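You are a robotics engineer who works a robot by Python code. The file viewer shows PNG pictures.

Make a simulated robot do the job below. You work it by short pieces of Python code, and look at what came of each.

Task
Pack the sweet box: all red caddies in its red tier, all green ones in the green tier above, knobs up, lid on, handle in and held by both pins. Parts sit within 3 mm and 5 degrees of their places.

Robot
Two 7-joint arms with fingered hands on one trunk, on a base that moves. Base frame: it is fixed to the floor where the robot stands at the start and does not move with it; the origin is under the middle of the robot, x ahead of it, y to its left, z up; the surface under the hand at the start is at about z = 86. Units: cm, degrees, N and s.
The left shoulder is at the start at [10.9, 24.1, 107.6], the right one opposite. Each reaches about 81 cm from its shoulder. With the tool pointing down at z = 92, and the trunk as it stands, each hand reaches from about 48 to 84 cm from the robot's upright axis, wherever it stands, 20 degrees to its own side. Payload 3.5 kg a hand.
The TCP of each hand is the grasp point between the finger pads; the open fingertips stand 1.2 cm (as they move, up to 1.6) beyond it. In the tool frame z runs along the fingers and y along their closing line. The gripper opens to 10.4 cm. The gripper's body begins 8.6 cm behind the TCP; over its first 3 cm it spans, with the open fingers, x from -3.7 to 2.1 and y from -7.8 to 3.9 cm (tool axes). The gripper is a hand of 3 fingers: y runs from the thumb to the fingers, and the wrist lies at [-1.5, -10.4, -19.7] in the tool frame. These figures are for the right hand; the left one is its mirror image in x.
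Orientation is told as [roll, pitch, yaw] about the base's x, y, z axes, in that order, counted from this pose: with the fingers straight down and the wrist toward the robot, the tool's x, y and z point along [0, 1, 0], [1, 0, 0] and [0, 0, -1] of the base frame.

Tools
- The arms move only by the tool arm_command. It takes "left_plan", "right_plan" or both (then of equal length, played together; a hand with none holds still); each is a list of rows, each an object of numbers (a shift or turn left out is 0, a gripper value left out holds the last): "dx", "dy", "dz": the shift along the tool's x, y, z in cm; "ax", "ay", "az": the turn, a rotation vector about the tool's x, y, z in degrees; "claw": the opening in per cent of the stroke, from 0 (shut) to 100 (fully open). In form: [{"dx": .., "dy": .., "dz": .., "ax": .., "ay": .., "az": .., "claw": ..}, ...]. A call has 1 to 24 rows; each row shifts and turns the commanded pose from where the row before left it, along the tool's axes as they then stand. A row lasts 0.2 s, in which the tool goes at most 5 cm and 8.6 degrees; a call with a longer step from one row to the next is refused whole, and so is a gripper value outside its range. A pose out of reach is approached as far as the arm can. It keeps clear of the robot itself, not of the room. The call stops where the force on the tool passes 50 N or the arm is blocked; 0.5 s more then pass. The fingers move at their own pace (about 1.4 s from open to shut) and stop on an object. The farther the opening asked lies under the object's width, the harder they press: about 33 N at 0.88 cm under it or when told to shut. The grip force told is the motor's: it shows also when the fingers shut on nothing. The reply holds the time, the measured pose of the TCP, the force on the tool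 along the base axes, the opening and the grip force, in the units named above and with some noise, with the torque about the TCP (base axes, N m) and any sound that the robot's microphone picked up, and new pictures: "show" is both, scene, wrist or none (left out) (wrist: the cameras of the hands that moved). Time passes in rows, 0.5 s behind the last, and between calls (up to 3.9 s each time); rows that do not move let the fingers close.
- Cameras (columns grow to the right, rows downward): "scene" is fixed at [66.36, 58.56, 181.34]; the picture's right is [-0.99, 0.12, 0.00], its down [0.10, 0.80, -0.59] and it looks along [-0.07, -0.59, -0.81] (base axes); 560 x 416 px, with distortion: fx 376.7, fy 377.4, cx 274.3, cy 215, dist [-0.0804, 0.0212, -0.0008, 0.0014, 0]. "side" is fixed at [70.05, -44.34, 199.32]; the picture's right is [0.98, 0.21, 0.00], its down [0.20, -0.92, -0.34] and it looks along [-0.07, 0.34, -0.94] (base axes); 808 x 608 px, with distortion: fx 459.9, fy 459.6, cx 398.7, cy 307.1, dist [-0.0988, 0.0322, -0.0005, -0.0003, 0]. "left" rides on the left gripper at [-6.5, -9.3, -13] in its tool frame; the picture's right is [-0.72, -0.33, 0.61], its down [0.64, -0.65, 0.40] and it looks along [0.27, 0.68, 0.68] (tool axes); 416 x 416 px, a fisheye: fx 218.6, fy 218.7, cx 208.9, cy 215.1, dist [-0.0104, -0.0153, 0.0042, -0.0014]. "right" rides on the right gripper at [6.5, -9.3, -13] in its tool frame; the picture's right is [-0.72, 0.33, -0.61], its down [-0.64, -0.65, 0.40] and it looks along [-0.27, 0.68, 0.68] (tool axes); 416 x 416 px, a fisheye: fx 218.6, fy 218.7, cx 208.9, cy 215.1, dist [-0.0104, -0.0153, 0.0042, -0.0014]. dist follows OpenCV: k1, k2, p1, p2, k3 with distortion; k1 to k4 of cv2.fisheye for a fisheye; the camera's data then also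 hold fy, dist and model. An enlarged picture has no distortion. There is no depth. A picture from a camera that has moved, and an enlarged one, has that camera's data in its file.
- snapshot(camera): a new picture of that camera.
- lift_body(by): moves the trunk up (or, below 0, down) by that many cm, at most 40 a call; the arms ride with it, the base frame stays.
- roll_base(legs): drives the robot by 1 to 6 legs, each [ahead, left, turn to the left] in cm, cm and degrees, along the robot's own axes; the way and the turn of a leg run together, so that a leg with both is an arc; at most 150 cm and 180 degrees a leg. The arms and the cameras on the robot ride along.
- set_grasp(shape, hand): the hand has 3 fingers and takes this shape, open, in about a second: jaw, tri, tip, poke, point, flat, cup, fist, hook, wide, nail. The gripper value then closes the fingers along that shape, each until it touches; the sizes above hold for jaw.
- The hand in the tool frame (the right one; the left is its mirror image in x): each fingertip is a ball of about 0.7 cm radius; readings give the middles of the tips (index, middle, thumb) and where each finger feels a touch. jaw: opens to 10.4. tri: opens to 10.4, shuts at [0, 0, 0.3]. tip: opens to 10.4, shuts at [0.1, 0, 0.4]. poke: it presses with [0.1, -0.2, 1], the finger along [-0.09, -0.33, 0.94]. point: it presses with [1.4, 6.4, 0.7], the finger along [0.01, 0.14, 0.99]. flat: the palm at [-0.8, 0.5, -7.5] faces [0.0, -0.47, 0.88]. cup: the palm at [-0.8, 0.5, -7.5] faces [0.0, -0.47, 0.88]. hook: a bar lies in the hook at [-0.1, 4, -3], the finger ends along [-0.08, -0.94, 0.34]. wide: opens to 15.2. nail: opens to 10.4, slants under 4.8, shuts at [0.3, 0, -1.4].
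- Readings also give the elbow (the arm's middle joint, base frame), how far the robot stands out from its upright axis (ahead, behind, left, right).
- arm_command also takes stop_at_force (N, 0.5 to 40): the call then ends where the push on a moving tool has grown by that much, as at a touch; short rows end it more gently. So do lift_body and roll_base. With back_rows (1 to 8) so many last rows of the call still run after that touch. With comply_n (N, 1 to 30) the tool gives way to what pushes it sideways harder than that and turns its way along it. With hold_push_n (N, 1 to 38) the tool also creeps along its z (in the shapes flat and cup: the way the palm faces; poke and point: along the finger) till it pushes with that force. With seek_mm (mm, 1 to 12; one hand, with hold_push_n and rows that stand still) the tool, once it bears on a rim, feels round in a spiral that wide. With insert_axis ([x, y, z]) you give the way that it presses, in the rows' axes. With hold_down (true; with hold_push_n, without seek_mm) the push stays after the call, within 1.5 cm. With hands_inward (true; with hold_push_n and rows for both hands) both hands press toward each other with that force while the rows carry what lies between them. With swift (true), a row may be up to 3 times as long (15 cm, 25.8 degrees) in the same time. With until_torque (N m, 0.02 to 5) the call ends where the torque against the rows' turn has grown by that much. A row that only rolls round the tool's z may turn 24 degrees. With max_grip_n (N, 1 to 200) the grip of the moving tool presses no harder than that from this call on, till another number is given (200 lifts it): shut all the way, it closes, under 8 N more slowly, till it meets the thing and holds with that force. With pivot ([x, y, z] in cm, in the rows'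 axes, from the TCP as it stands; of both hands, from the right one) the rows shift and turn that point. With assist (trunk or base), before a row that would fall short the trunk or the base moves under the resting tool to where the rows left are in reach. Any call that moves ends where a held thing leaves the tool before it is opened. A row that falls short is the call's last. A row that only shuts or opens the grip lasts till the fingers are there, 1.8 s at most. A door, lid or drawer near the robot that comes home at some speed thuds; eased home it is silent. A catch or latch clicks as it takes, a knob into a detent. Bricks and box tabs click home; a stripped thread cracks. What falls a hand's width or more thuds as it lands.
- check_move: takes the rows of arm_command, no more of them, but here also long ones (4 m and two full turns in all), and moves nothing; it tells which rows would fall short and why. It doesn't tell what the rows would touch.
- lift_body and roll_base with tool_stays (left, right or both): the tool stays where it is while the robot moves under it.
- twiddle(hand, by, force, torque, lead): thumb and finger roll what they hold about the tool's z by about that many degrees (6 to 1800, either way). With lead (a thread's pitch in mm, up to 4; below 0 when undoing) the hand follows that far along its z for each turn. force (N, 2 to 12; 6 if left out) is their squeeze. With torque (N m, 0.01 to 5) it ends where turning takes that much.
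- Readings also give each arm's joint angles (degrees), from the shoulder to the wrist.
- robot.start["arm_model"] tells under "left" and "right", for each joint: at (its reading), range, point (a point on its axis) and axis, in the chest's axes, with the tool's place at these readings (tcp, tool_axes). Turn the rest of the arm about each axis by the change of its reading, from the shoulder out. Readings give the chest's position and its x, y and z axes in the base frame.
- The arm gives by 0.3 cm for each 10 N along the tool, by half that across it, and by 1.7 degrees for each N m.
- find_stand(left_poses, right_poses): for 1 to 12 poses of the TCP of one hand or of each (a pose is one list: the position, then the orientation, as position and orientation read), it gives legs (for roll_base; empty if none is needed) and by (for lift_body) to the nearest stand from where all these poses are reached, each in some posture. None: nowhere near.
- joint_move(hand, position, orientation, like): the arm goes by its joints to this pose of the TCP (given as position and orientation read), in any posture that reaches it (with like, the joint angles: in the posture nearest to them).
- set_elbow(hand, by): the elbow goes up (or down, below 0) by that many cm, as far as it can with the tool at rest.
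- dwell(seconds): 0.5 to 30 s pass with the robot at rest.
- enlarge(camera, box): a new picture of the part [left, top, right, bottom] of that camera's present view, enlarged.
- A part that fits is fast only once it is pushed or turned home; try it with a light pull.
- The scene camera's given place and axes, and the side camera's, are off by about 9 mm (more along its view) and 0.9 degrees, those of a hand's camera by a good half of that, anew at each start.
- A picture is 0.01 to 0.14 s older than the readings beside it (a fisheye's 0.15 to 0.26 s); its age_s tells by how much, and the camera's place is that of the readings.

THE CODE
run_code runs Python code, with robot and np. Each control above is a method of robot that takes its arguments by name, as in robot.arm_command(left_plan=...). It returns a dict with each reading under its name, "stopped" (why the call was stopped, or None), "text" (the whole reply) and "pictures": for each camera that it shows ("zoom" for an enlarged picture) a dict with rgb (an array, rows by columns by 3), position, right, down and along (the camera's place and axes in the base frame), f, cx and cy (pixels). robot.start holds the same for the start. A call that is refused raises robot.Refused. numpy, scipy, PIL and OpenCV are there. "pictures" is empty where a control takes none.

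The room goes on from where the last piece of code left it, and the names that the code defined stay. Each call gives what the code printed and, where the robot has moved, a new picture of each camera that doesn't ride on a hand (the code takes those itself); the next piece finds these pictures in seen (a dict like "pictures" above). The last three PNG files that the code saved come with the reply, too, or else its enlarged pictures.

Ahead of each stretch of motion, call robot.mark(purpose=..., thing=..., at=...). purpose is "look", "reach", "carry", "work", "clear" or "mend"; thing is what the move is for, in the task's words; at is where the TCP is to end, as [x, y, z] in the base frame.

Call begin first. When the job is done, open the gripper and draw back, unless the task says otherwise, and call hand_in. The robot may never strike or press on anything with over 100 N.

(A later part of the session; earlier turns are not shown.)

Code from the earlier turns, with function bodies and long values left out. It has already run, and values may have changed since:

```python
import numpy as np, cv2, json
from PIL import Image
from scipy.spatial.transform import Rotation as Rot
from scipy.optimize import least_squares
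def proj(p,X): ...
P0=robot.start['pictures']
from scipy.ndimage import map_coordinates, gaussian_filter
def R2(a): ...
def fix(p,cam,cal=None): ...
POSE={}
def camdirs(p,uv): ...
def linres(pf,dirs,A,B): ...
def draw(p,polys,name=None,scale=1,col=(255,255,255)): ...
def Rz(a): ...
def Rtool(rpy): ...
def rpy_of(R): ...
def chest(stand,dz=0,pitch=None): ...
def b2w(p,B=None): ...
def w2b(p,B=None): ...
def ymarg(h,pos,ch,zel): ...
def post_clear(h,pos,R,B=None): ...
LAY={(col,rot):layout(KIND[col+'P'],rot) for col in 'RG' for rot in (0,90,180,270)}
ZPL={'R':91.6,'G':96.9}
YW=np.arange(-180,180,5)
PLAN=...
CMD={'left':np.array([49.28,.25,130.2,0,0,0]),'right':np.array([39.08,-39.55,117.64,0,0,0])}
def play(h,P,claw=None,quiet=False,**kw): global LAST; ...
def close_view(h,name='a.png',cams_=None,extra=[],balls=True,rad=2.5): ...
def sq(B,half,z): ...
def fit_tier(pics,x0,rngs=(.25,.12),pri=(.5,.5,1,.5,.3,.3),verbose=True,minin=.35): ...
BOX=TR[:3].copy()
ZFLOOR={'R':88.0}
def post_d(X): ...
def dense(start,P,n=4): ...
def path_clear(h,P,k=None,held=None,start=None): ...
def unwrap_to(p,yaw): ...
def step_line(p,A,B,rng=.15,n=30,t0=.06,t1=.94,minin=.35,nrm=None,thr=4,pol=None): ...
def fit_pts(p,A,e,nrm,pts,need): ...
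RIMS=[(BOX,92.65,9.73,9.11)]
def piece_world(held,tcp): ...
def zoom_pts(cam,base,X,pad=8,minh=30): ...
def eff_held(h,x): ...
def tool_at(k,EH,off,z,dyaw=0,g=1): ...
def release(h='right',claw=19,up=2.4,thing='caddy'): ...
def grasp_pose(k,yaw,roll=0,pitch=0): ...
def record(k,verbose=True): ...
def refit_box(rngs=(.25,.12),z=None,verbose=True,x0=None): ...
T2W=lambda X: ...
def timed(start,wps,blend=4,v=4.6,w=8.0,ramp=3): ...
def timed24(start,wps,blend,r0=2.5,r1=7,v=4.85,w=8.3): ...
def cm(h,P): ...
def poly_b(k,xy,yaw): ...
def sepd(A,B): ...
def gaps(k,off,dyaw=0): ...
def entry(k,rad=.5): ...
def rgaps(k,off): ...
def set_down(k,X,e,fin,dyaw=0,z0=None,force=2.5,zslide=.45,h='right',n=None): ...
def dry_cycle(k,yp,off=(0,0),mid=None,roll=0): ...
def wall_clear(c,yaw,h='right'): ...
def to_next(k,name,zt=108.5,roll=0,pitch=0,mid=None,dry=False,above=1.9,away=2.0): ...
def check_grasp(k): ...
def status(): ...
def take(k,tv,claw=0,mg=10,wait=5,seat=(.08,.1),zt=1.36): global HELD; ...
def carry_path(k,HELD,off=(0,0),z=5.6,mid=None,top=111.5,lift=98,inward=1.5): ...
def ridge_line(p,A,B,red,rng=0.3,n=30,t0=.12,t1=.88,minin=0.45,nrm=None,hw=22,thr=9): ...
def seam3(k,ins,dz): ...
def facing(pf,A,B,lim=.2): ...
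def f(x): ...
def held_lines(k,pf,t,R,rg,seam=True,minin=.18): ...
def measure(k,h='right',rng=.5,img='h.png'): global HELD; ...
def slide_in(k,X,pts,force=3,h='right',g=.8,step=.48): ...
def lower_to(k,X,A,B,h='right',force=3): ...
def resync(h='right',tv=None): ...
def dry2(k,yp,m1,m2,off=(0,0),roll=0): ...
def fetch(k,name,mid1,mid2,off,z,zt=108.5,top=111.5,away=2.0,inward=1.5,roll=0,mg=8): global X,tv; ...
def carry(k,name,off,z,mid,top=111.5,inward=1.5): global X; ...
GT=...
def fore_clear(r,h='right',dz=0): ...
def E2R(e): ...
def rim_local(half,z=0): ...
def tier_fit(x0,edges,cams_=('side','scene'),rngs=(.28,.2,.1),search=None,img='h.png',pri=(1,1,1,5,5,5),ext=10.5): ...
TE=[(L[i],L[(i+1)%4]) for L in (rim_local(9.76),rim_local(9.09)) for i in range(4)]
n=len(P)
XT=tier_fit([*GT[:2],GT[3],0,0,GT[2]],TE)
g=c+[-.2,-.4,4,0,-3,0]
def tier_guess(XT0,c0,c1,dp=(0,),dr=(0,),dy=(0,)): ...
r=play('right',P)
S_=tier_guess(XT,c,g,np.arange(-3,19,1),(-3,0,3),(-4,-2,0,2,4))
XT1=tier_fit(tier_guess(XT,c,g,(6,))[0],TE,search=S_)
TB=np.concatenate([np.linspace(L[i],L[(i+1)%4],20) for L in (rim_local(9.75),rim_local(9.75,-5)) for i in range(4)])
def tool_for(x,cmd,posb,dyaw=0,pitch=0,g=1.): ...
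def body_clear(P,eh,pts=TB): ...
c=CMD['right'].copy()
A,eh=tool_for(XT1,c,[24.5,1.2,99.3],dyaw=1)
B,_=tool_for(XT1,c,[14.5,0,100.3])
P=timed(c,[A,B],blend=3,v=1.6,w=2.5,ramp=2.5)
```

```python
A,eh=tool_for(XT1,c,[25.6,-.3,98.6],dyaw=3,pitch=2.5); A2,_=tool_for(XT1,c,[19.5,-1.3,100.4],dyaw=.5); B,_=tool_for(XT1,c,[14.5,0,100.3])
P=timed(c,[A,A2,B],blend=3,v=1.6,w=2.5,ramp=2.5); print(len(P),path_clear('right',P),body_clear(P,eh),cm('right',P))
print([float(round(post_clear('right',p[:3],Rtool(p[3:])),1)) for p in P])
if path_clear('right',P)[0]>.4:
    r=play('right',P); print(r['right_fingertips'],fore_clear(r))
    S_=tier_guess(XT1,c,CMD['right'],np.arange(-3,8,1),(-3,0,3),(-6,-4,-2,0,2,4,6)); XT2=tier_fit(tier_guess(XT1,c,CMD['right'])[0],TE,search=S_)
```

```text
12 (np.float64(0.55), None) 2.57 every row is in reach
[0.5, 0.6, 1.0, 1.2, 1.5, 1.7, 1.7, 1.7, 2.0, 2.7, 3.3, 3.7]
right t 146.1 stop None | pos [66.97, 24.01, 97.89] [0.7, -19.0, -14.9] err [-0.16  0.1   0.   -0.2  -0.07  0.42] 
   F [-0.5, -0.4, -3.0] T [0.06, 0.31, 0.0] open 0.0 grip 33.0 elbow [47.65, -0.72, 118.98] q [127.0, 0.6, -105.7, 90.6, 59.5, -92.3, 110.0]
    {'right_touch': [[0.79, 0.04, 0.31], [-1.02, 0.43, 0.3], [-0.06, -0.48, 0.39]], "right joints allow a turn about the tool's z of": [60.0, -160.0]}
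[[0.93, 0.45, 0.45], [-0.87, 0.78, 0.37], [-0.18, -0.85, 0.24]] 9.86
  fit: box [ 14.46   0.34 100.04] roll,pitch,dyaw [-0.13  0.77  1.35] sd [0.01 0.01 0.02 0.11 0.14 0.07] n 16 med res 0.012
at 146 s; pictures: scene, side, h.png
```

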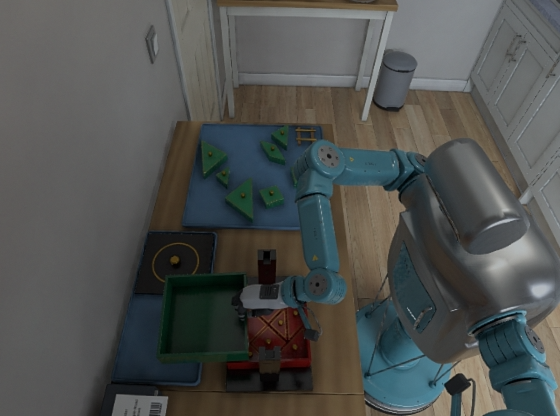

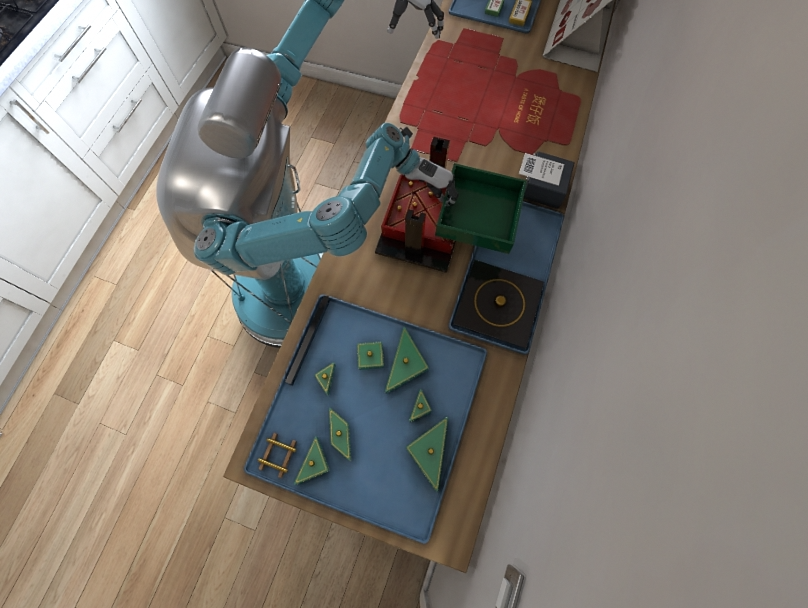

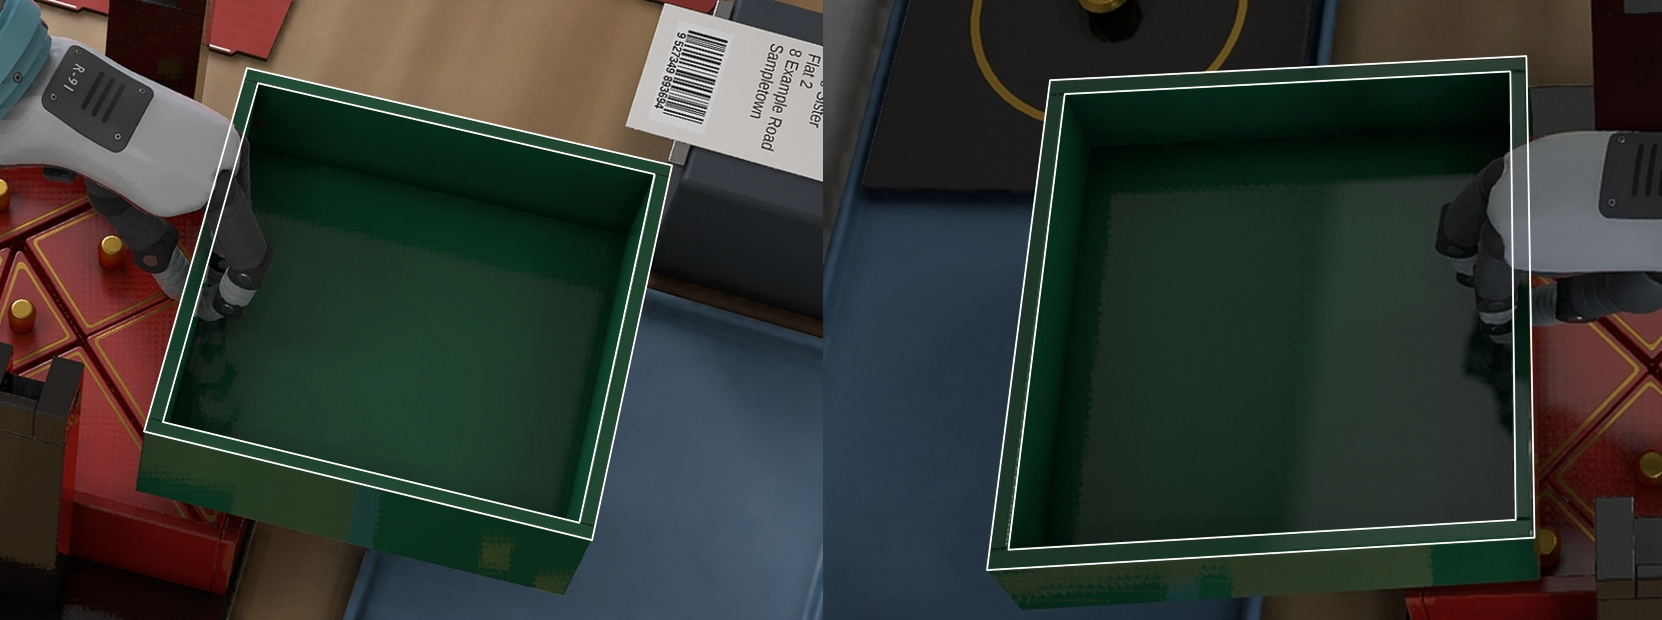

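```python
c=CMD['right'].copy()
A,eh=tool_for(XT2,c,[13.2,0,100.0],dyaw=-.2,pitch=-.3); B,_=tool_for(XT2,c,[0,0,99.3],dyaw=-.2,pitch=-.3); Fz,_=tool_for(XT2,c,[0,0,97.6])
P=timed(c,[A,B],blend=.5,v=1.0,w=1.0,ramp=2); print(len(P),path_clear('right',P),body_clear(P,eh),cm('right',np.vstack([P,Fz])))
print(B)
```

```text
17 (np.float64(3.7), None) 0.3 every row is in reach
[ 52.76  25.13  96.97   1.27 -19.95 -16.99]
at 146 s; pictures: scene, side
```

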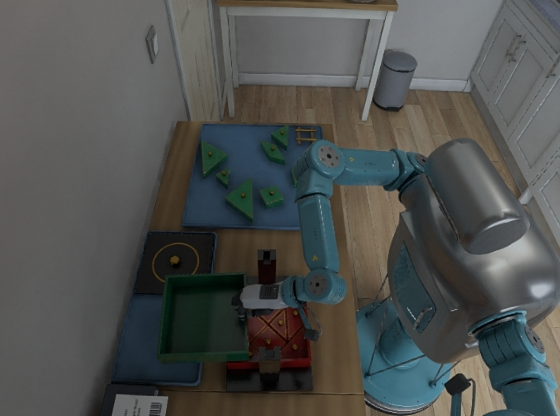

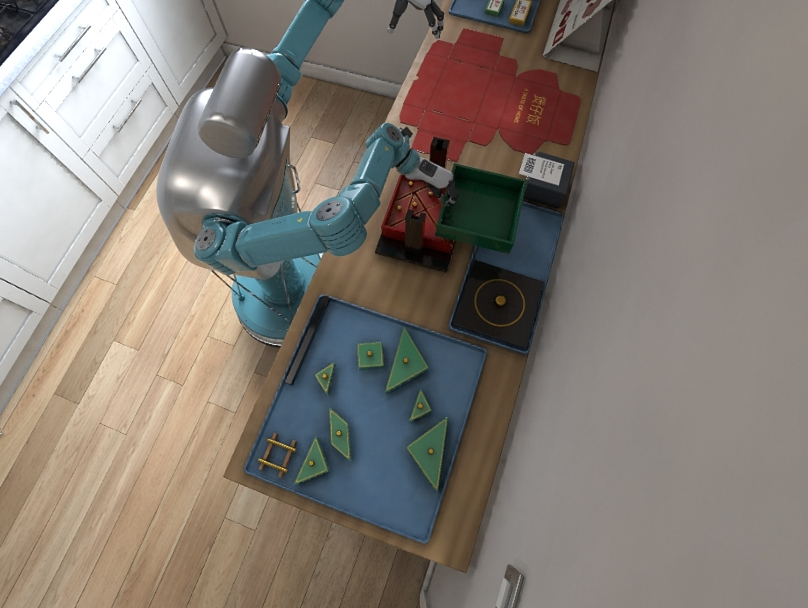

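```python
r=play('right',P,stop_at_force=4); print(r['right_fingertips'])
S_=tier_guess(XT2,c,CMD['right'],(-1,0,1,2),(-1,0,1),(-2,-1,0,1,2)); XT3=tier_fit(tier_guess(XT2,c,CMD['right'])[0],TE,search=S_)
def post_edges():
    E=[]
    for sy in (-1,1):
        for sx in (-1,1):
            L=np.array([[sx*.87,sy*10.1,0],[sx*2.17,sy*10.1,0],[sx*2.17,sy*12.76,0],[sx*.87,sy*12.76,0]]); E+=[(L[i],L[(i+1)%4]) for i in range(4)]
    return E
PE=post_edges(); XP=tier_fit([*BOX[:2],104.87,0,0,BOX[2]],PE,rngs=(.2,.1),img='a.png',pri=(.5,.5,.3,.3,.3,1),ext=13)
```

```text
right t 152.6 stop None | pos [52.62, 25.14, 96.83] [0.9, -20.2, -16.7] err [-0.14  0.01 -0.14 -0.37 -0.25  0.29] 
   F [0.6, 0.7, -2.9] T [0.0, 0.36, 0.06] open 0.0 grip 32.6 elbow [46.36, 2.95, 119.47] q [127.0, -7.0, -98.1, 110.5, 67.3, -113.0, 132.7]
    {'right_touch': [[0.79, 0.04, 0.31], [-0.99, 0.41, 0.25], [-0.01, -0.58, 0.42]], "right joints allow a turn about the tool's z of": [50.0, -280.0]}
[[1.0, 0.42, 0.43], [-0.77, 0.67, 0.42], [0.06, -0.97, 0.29]]
  fit: box [-0.04 -0.15 99.3 ] roll,pitch,dyaw [-0.03 -0.72 -1.98] sd [0.01 0.02 0.02 0.1  0.16 0.07] n 16 med res 0.014
  fit: box [  0.02  -0.05 104.95] roll,pitch,dyaw [-0.11  0.03 -0.02] sd [0.01 0.01 0.02 0.08 0.27 0.04] n 32 med res 0.023
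at 153 s; pictures: scene, side, h.png, a.png
```

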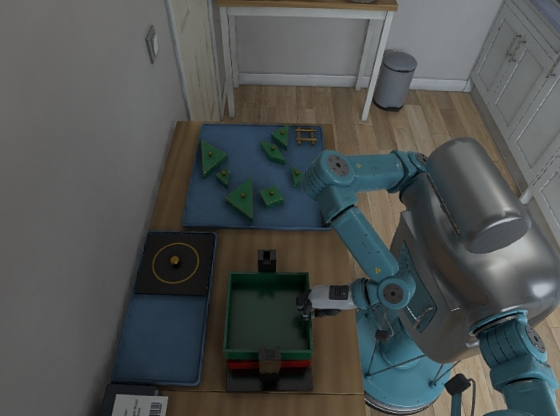

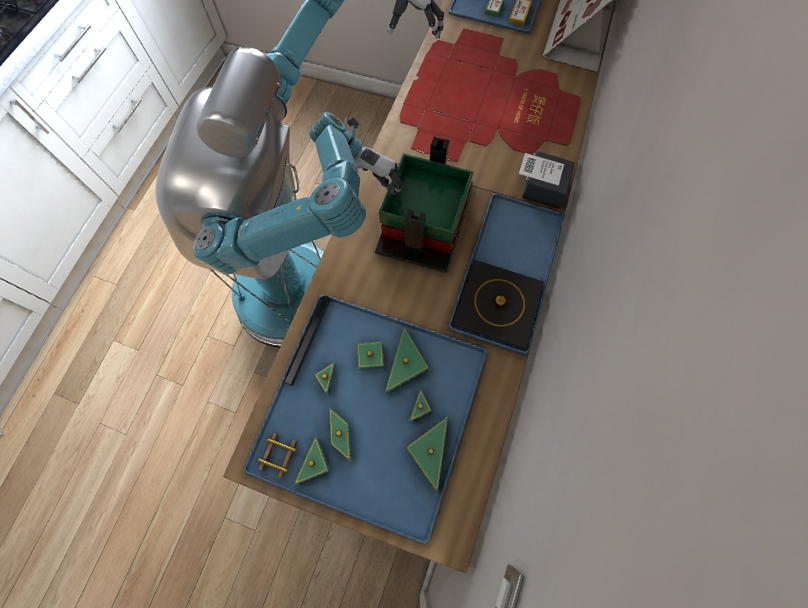

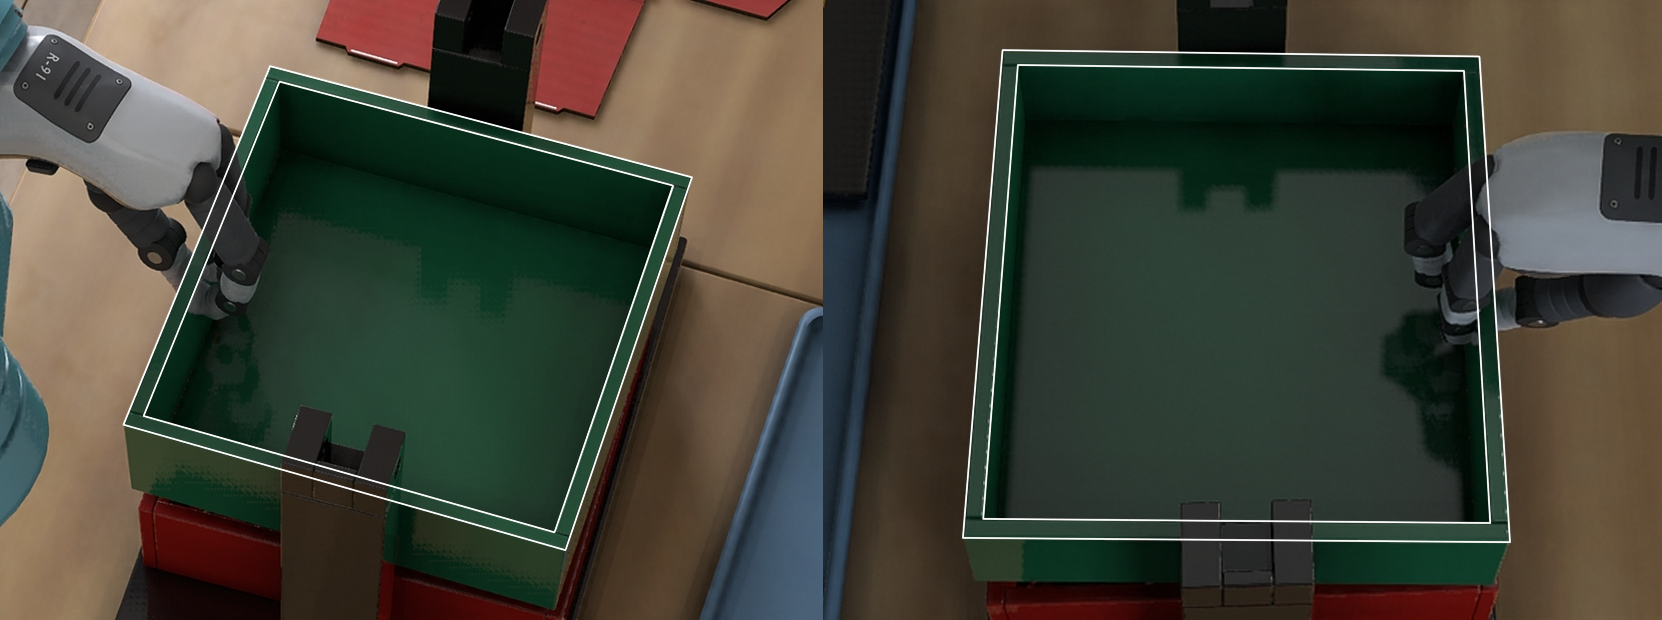

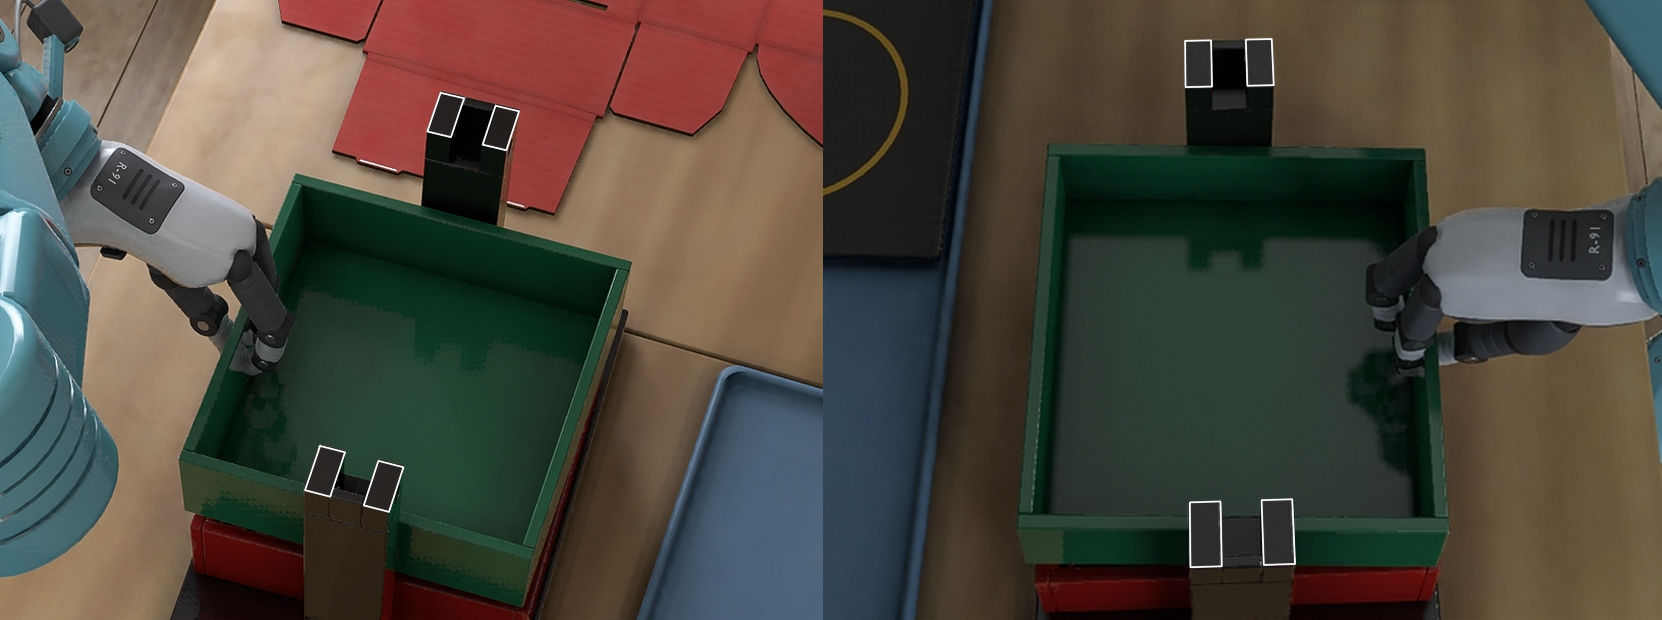

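```python
c=CMD['right'].copy(); seq=[([.05,0,98.95],-2.2,3),([.05,0,98.3],-2.2,3),([-.38,0,98.22],-2.2,3),([-.3,0,97.95],-1.5,2),([-.08,0,97.62],0,3)]
P=[]; s0=c
for pb,pt,n in seq:
    T_,eh=tool_for(XT3,c,pb,dyaw=0,pitch=pt); P+=list(np.linspace(s0,T_,n+1)[1:]); s0=T_
P=np.array(P); print(cm('right',P))
r=play('right',P,stop_at_force=6); print(r['right_fingertips'])
XT4=tier_fit([*BOX[:2],97.75,0,0,BOX[2]],TE,search=[np.r_[BOX[:2],z,0,p_,BOX[2]+y_] for z in(97.65,98,98.2) for p_ in(-2,0) for y_ in(-2,0,2)])
XP=tier_fit([*BOX[:2],104.9,0,0,BOX[2]],PE,rngs=(.25,.1),img='a.png',pri=(.5,.5,.3,.3,.3,1),ext=13)
```

```text
every row is in reach
right t 155.7 stop stopped in row 13 (right hand): the force on the tool changed by as much as was asked; the commanded pose now lies on the row's line, as far along as the tool got | pos [52.52, 25.03, 95.68] [1.1, -20.6, -14.6] err [-0.16  0.06  0.28 -0.06 -1.37  0.37] 
   F [2.7, -0.2, 1.4] T [-0.02, 0.24, 0.16] open 0.0 grip 33.5 elbow [46.48, 3.13, 118.61] q [125.8, -6.6, -99.7, 113.1, 64.7, -112.1, 133.7]
    {'right_touch': [[0.97, 0.05, 0.37], [-0.9, 0.38, 0.35], [0.07, -0.6, 0.49]], "right joints allow a turn about the tool's z of": [50.0, -280.0], 'stopped in row 13 (right hand)': "the force on the tool changed by as much as was asked; the commanded pose now lies on the row's line, as far along as the tool got"}
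[[1.0, 0.42, 0.43], [-0.77, 0.67, 0.42], [0.06, -0.97, 0.29]]
  fit: box [-0.28  0.03 98.3 ] roll,pitch,dyaw [-0.12 -2.32 -0.07] sd [0.01 0.01 0.02 0.1  0.15 0.07] n 16 med res 0.012
  fit: box [  0.02  -0.01 104.97] roll,pitch,dyaw [ 0.26  0.01 -0.09] sd [0.01 0.01 0.02 0.07 0.26 0.04] n 32 med res 0.023
at 156 s; pictures: scene, side, h.png, a.png
```

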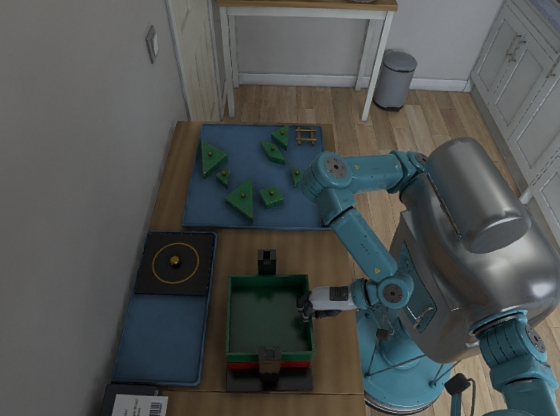

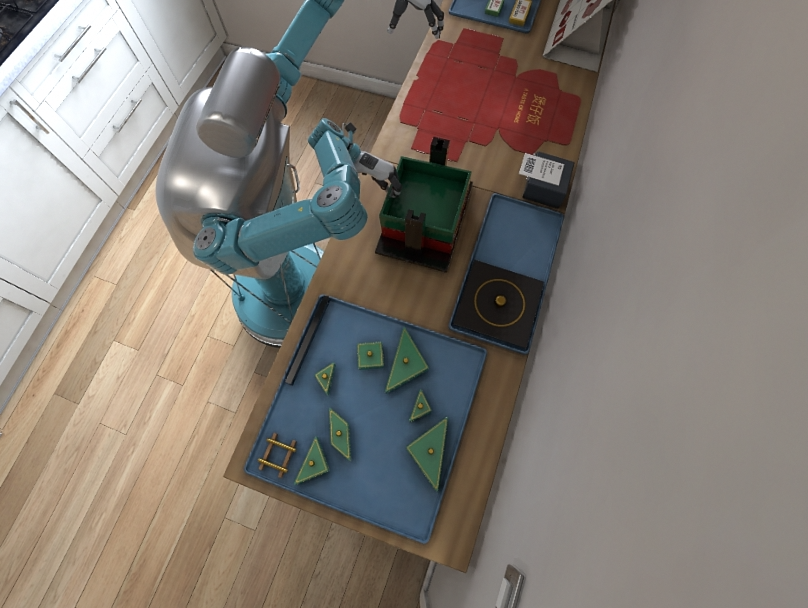

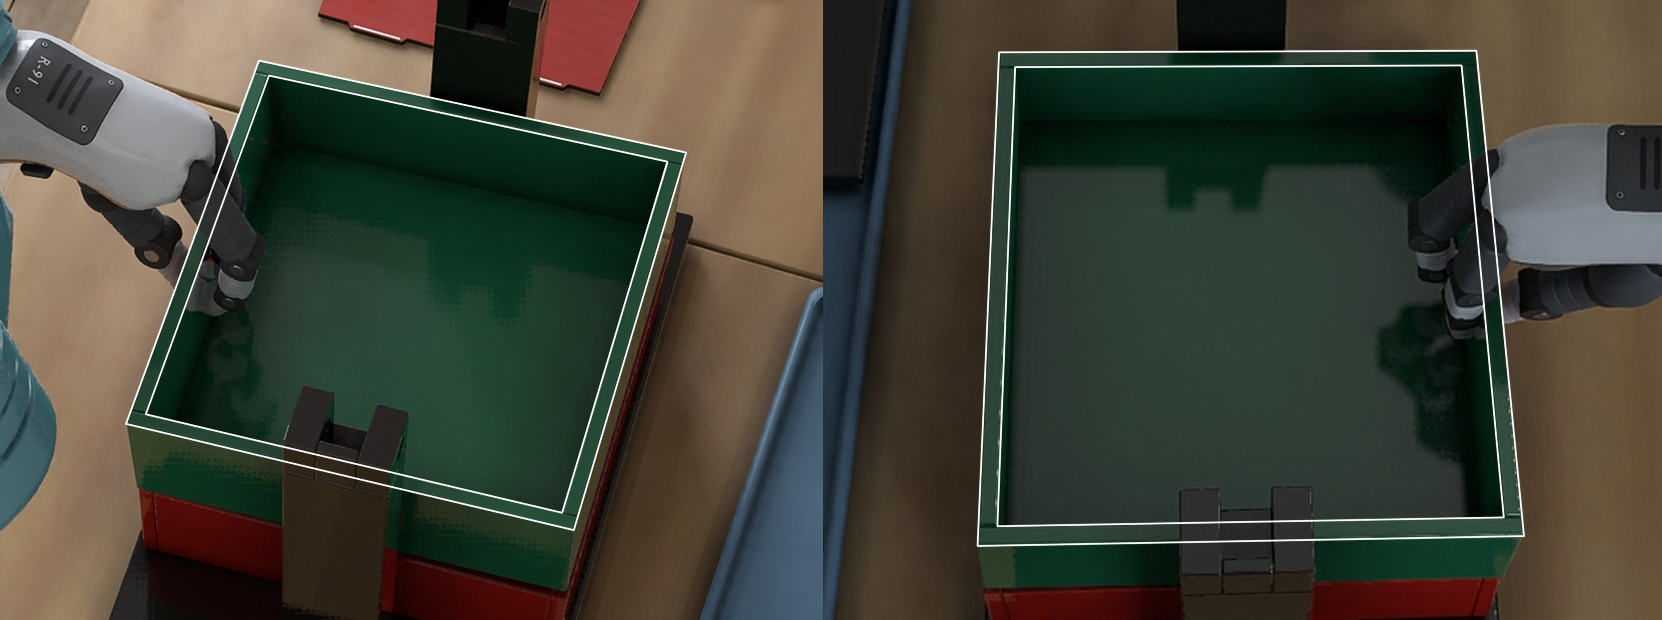

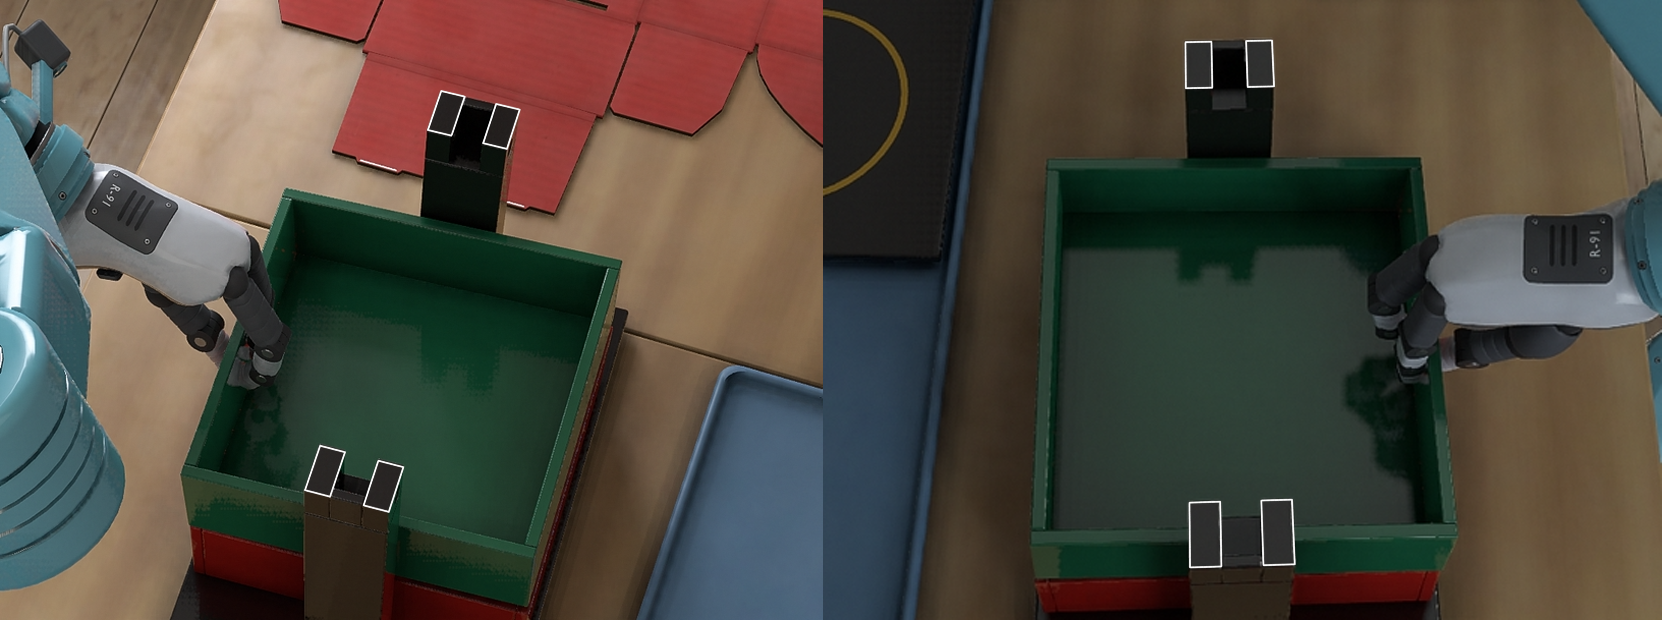

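```python
c=CMD['right'].copy(); g=c+np.r_[R2(BOX[2])@[.22,0],0,0,4,0]
P=np.linspace(c,g,6)[1:]; r=play('right',P,stop_at_force=6)
XT5=tier_fit([*BOX[:2],97.85,0,0,BOX[2]],TE,search=[np.r_[BOX[:2],z,0,p_,BOX[2]+y_] for z in(97.65,98,98.2) for p_ in(-2,-1,0) for y_ in(-1,0,1)])
close_view('right',name='a.png',balls=False,rad=7)
```

```text
right t 157.0 stop None | pos [52.48, 25.09, 95.63] [0.9, -16.5, -14.5] err [-0.26  0.08 -0.05 -0.2   0.1   0.1 ] 
   F [1.5, -0.4, -0.1] T [-0.04, 0.14, 0.1] open 0.0 grip 33.2 elbow [47.04, 2.0, 118.91] q [124.9, -4.5, -97.8, 112.1, 66.3, -110.2, 131.0]
    {'right_touch': [[0.98, -0.02, 0.27], [-0.87, 0.4, 0.33], [0.08, -0.54, 0.45]], "right joints allow a turn about the tool's z of": [60.0, -280.0]}
  fit: box [-0.06  0.03 97.94] roll,pitch,dyaw [-0.14 -0.06 -0.03] sd [0.02 0.01 0.02 0.1  0.15 0.08] n 16 med res 0.028
at 157 s; pictures: scene, side, h.png, a.png
```

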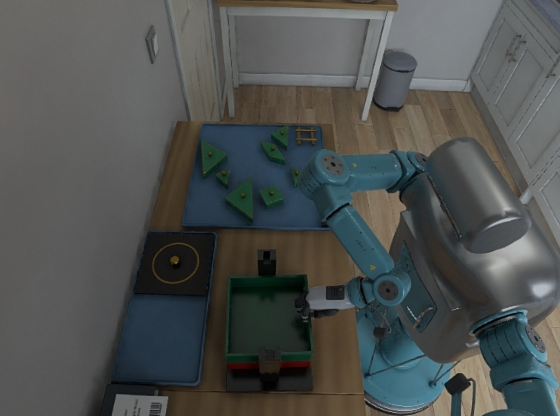

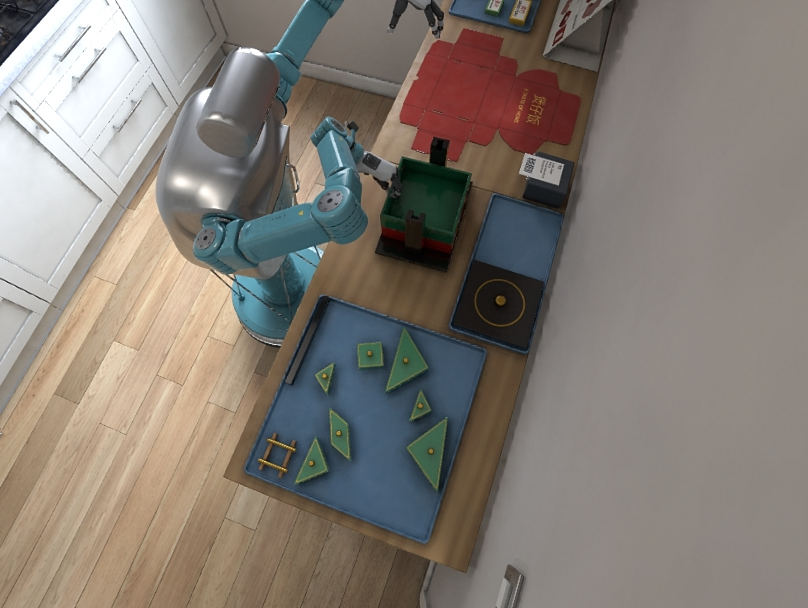

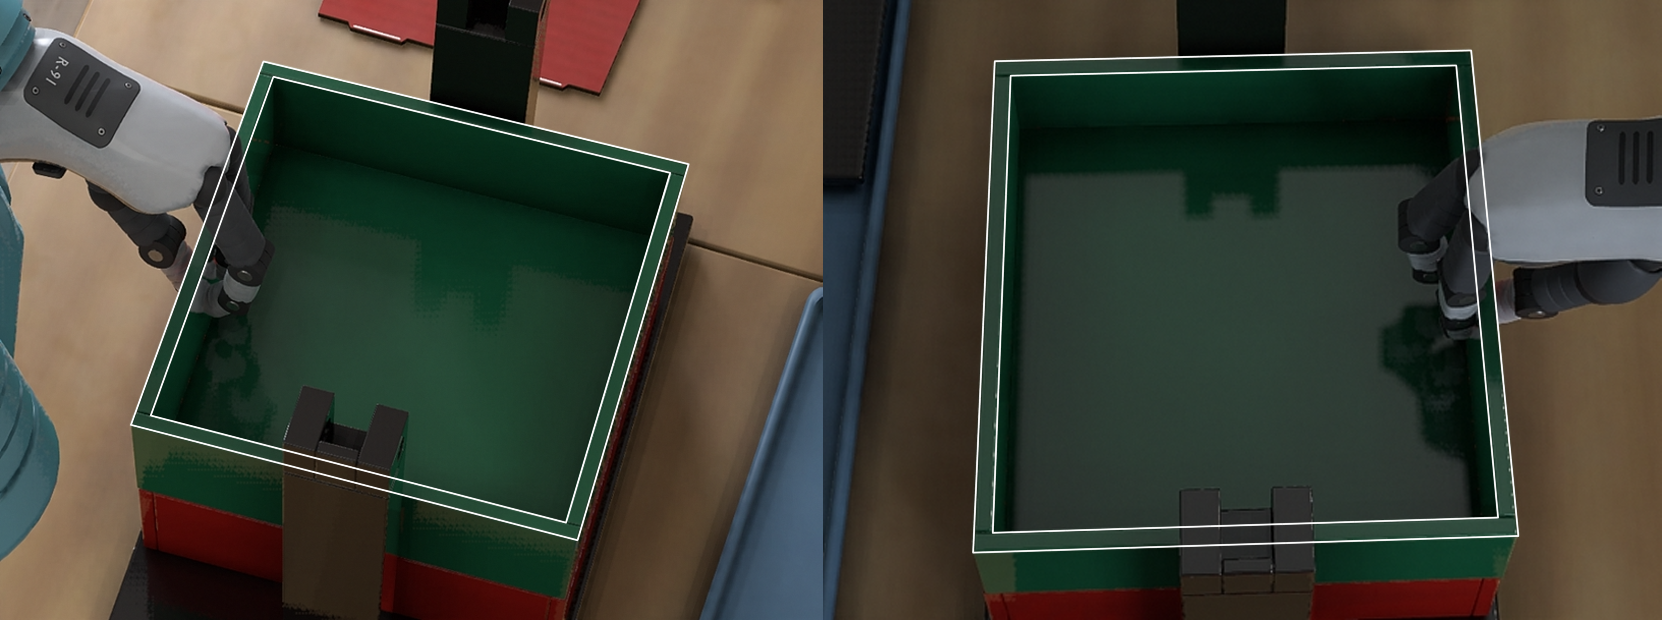

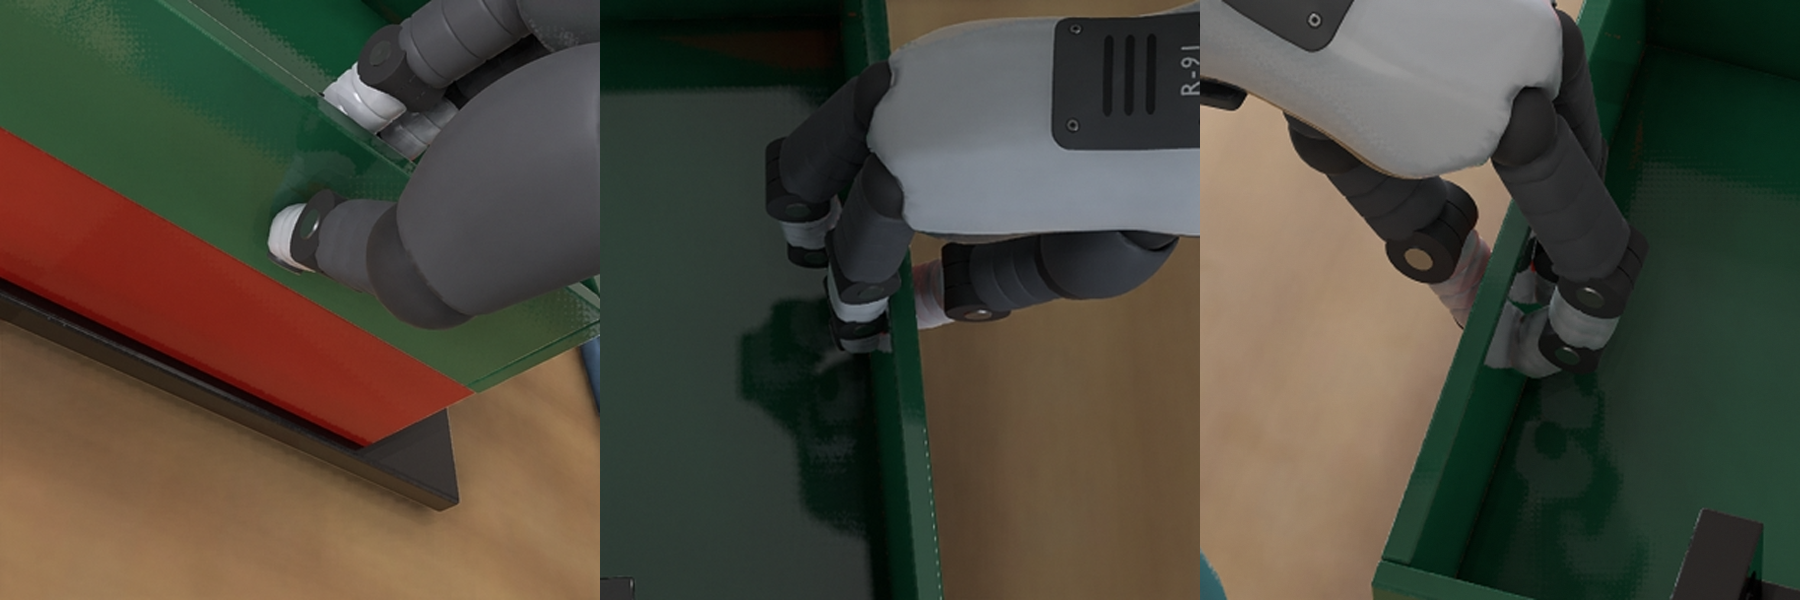

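```python
ZFLOOR['G']=93.27; ZPL['G']=97.15; chn=chest((7.3,17.5,5))
for rot in (0,90,180,270):
    L=LAY['G',rot]; ch_dir=(L['Sb'][0]-L['Q'][0]); qd=L['Q'][0]-L['Sa'][0]
    lane=R2(rot)@np.array([-1,-1.])
    print('rot',rot,{n:c.round(1).tolist() for n,(c,a) in L.items()})
    for kk in ['GL1','GL2','GM','GP','GS1','GS2','GQ']:
        mp=np.minimum(ymarg('right',np.r_[POSE[kk][:2],90.4],chn,97),ymarg('right',np.r_[POSE[kk][:2],97],chn,97))
        for n in [n for n in L if n[0]==kk[1]]:
            for o in ([0,1.8] if n=='Sa' else [0]):
                c,angs=L[n]; c=c+lane*o; pw=b2w(np.r_[c,97.15])[0]; mq=ymarg('right',pw,chn,106); good=[]
                for a in angs:
                    dl=(a+BOX[2]-POSE[kk][2]-5+180)%360-180
                    for yp,m in zip(YW,mp):
                        for yq in (yp+dl,yp+dl+360,yp+dl-360):
                            if abs(yq)>125 or abs(yp)>115 or m<7 or np.interp(yq,YW,mq)<7: continue
                            if min(wall_clear(c,yq+d) for d in(-3,3))>.1 and post_clear('right',pw,Rtool([0,0,yq]))>.35: good.append((int(yp),round(yq)))
                good.sort(); runs=[]
                for gq in good:
                    if runs and gq[0]-runs[-1][1][0]==5 and abs(gq[1]-runs[-1][1][1])<7: runs[-1][1]=gq
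                    else: runs.append([gq,gq])
                if kk!='GQ': print('   ',kk,n,o,runs)
```

```text
rot 0 {'La': [0.0, 6.0], 'Lb': [-6.0, 0.0], 'M': [6.0, -6.0], 'Sa': [7.5, 4.5], 'Q': [4.5, 0.0], 'Sb': [0.0, -3.0], 'P': [-2.2, -6.8]}
    GL1 La 0 [[(-85, -7), (-45, 33)]]
    GL1 Lb 0 [[(-85, 83), (-45, 123)]]
    GL2 La 0 [[(65, -31), (115, 19)]]
    GL2 Lb 0 [[(-60, -66), (115, 109)]]
    GM M 0 []
    GP P 0 [[(-70, -7), (-30, 33)]]
    GS1 Sa 0 []
    GS1 Sa 1.8 [[(0, -11), (15, 4)], [(50, 39), (115, 104)]]
    GS1 Sb 0 [[(25, -76), (115, 14)]]
    GS2 Sa 0 []
    GS2 Sa 1.8 [[(-115, 63), (-75, 103)]]
    GS2 Sb 0 [[(-115, -27), (35, 123)]]
rot 90 {'La': [-6.0, 0.0], 'Lb': [-0.0, -6.0], 'M': [6.0, 6.0], 'Sa': [-4.5, 7.5], 'Q': [0.0, 4.5], 'Sb': [3.0, -0.0], 'P': [6.8, -2.2]}
    GL1 La 0 [[(-85, 83), (-45, 123)]]
    GL1 Lb 0 []
    GL2 La 0 [[(-60, -66), (115, 109)]]
    GL2 Lb 0 [[(-105, -21), (-55, 29)]]
    GM M 0 []
    GP P 0 [[(-75, 78), (-40, 113)]]
    GS1 Sa 0 [[(-100, -21), (-90, -11)]]
    GS1 Sa 1.8 [[(-115, -36), (-90, -11)]]
    GS1 Sb 0 [[(0, -11), (115, 104)]]
    GS2 Sa 0 []
    GS2 Sa 1.8 [[(60, -32), (60, -32)]]
    GS2 Sb 0 [[(-115, 63), (-55, 123)]]
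rot 180 {'La': [-0.0, -6.0], 'Lb': [6.0, -0.0], 'M': [-6.0, 6.0], 'Sa': [-7.5, -4.5], 'Q': [-4.5, 0.0], 'Sb': [0.0, 3.0], 'P': [2.3, 6.8]}
    GL1 La 0 []
    GL1 Lb 0 [[(-40, -52), (-40, -52)]]
    GL2 La 0 [[(-105, -21), (-55, 29)]]
    GL2 Lb 0 [[(-115, 59), (-65, 109)]]
    GM M 0 [[(-115, 21), (-95, 41)]]
    GP P 0 [[(-75, -12), (-55, 8)]]
    GS1 Sa 0 [[(-100, 69), (-90, 79)]]
    GS1 Sa 1.8 [[(-115, 54), (-90, 79)], [(110, -81), (115, -76)]]
    GS1 Sb 0 [[(-115, -36), (-90, -11)], [(0, 79), (45, 124)]]
    GS2 Sa 0 [[(-80, -82), (-80, -82)]]
    GS2 Sa 1.8 [[(-80, -82), (60, 58)]]
    GS2 Sb 0 [[(45, -47), (60, -32)]]
rot 270 {'La': [6.0, -0.0], 'Lb': [0.0, 6.0], 'M': [-6.0, -6.0], 'Sa': [4.5, -7.5], 'Q': [-0.0, -4.5], 'Sb': [-3.0, 0.0], 'P': [-6.8, 2.3]}
    GL1 La 0 [[(-40, -52), (-40, -52)]]
    GL1 Lb 0 [[(-85, -7), (-45, 33)]]
    GL2 La 0 [[(-115, 59), (-65, 109)]]
    GL2 Lb 0 [[(65, -31), (115, 19)]]
    GM M 0 [[(-115, 111), (-115, 111)]]
    GP P 0 [[(-110, 43), (-55, 98)], [(70, 43), (90, 63)]]
    GS1 Sa 0 []
    GS1 Sa 1.8 [[(50, -51), (115, 14)]]
    GS1 Sb 0 [[(-115, 54), (-90, 79)]]
    GS2 Sa 0 []
    GS2 Sa 1.8 [[(-115, -27), (-60, 28)], [(30, 118), (35, 123)]]
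    GS2 Sb 0 [[(-60, -62), (60, 58)]]
at 157 s; pictures: none, as the robot has not moved
```

```python
release(claw=24,up=4.2,thing='green tier')
BOX0=BOX.copy(); CUR='G'
XT6=tier_fit([*BOX[:2],97.92,0,0,BOX[2]],TE,rngs=(.2,.1))
RIMS[0]=(BOX,97.92,9.75,9.1)
PLAN.update({'GL1':(0,'La',-62),'GL2':(0,'Lb',12),'GS1':(0,'Sa',65),'GQ':(0,'Q',10),'GM':(0,'M',-6),'GP':(0,'P',-50),'GS2':(0,'Sb',-50)})
def refit_box(rngs=(.2,.1),z=None,verbose=True,x0=None):
    B=BOX if x0 is None else np.array(x0); z=z or RIMS[0][1]
    pics=[fix(zoom_pts(c,P0[c],sq(B,10,z),pad=3),c) for c in ('side','scene')]
    x=fit_tier(pics,[*B,z,9.76,9.09],rngs=rngs,pri=(1,1,2,.01,.005,.005),verbose=verbose,minin=.25); return x,pics
resync(); print(CMD['right'])
for yp in (-70,-62,-55): dry2('GL1',yp,[[62,2,110,.4]],[[68,2,112,.65]])
```

```text
fit: box [-0.07  0.03 97.94] roll,pitch,dyaw [-0.15 -0.03 -0.06] sd [0.02 0.01 0.02 0.09 0.19 0.11] n 16 med res 0.023
[ 52.38  25.13  99.56   1.1  -16.3  -14.9 ]
GL1 -70 -> 13 post 1.29 wall 0.9 every row is in reach
GL1 -62 -> 21 post 0.9 wall 0.64 every row is in reach
GL1 -55 -> 28 post 0.61 wall 0.44 every row is in reach
at 160 s; pictures: scene, side, h.png
```

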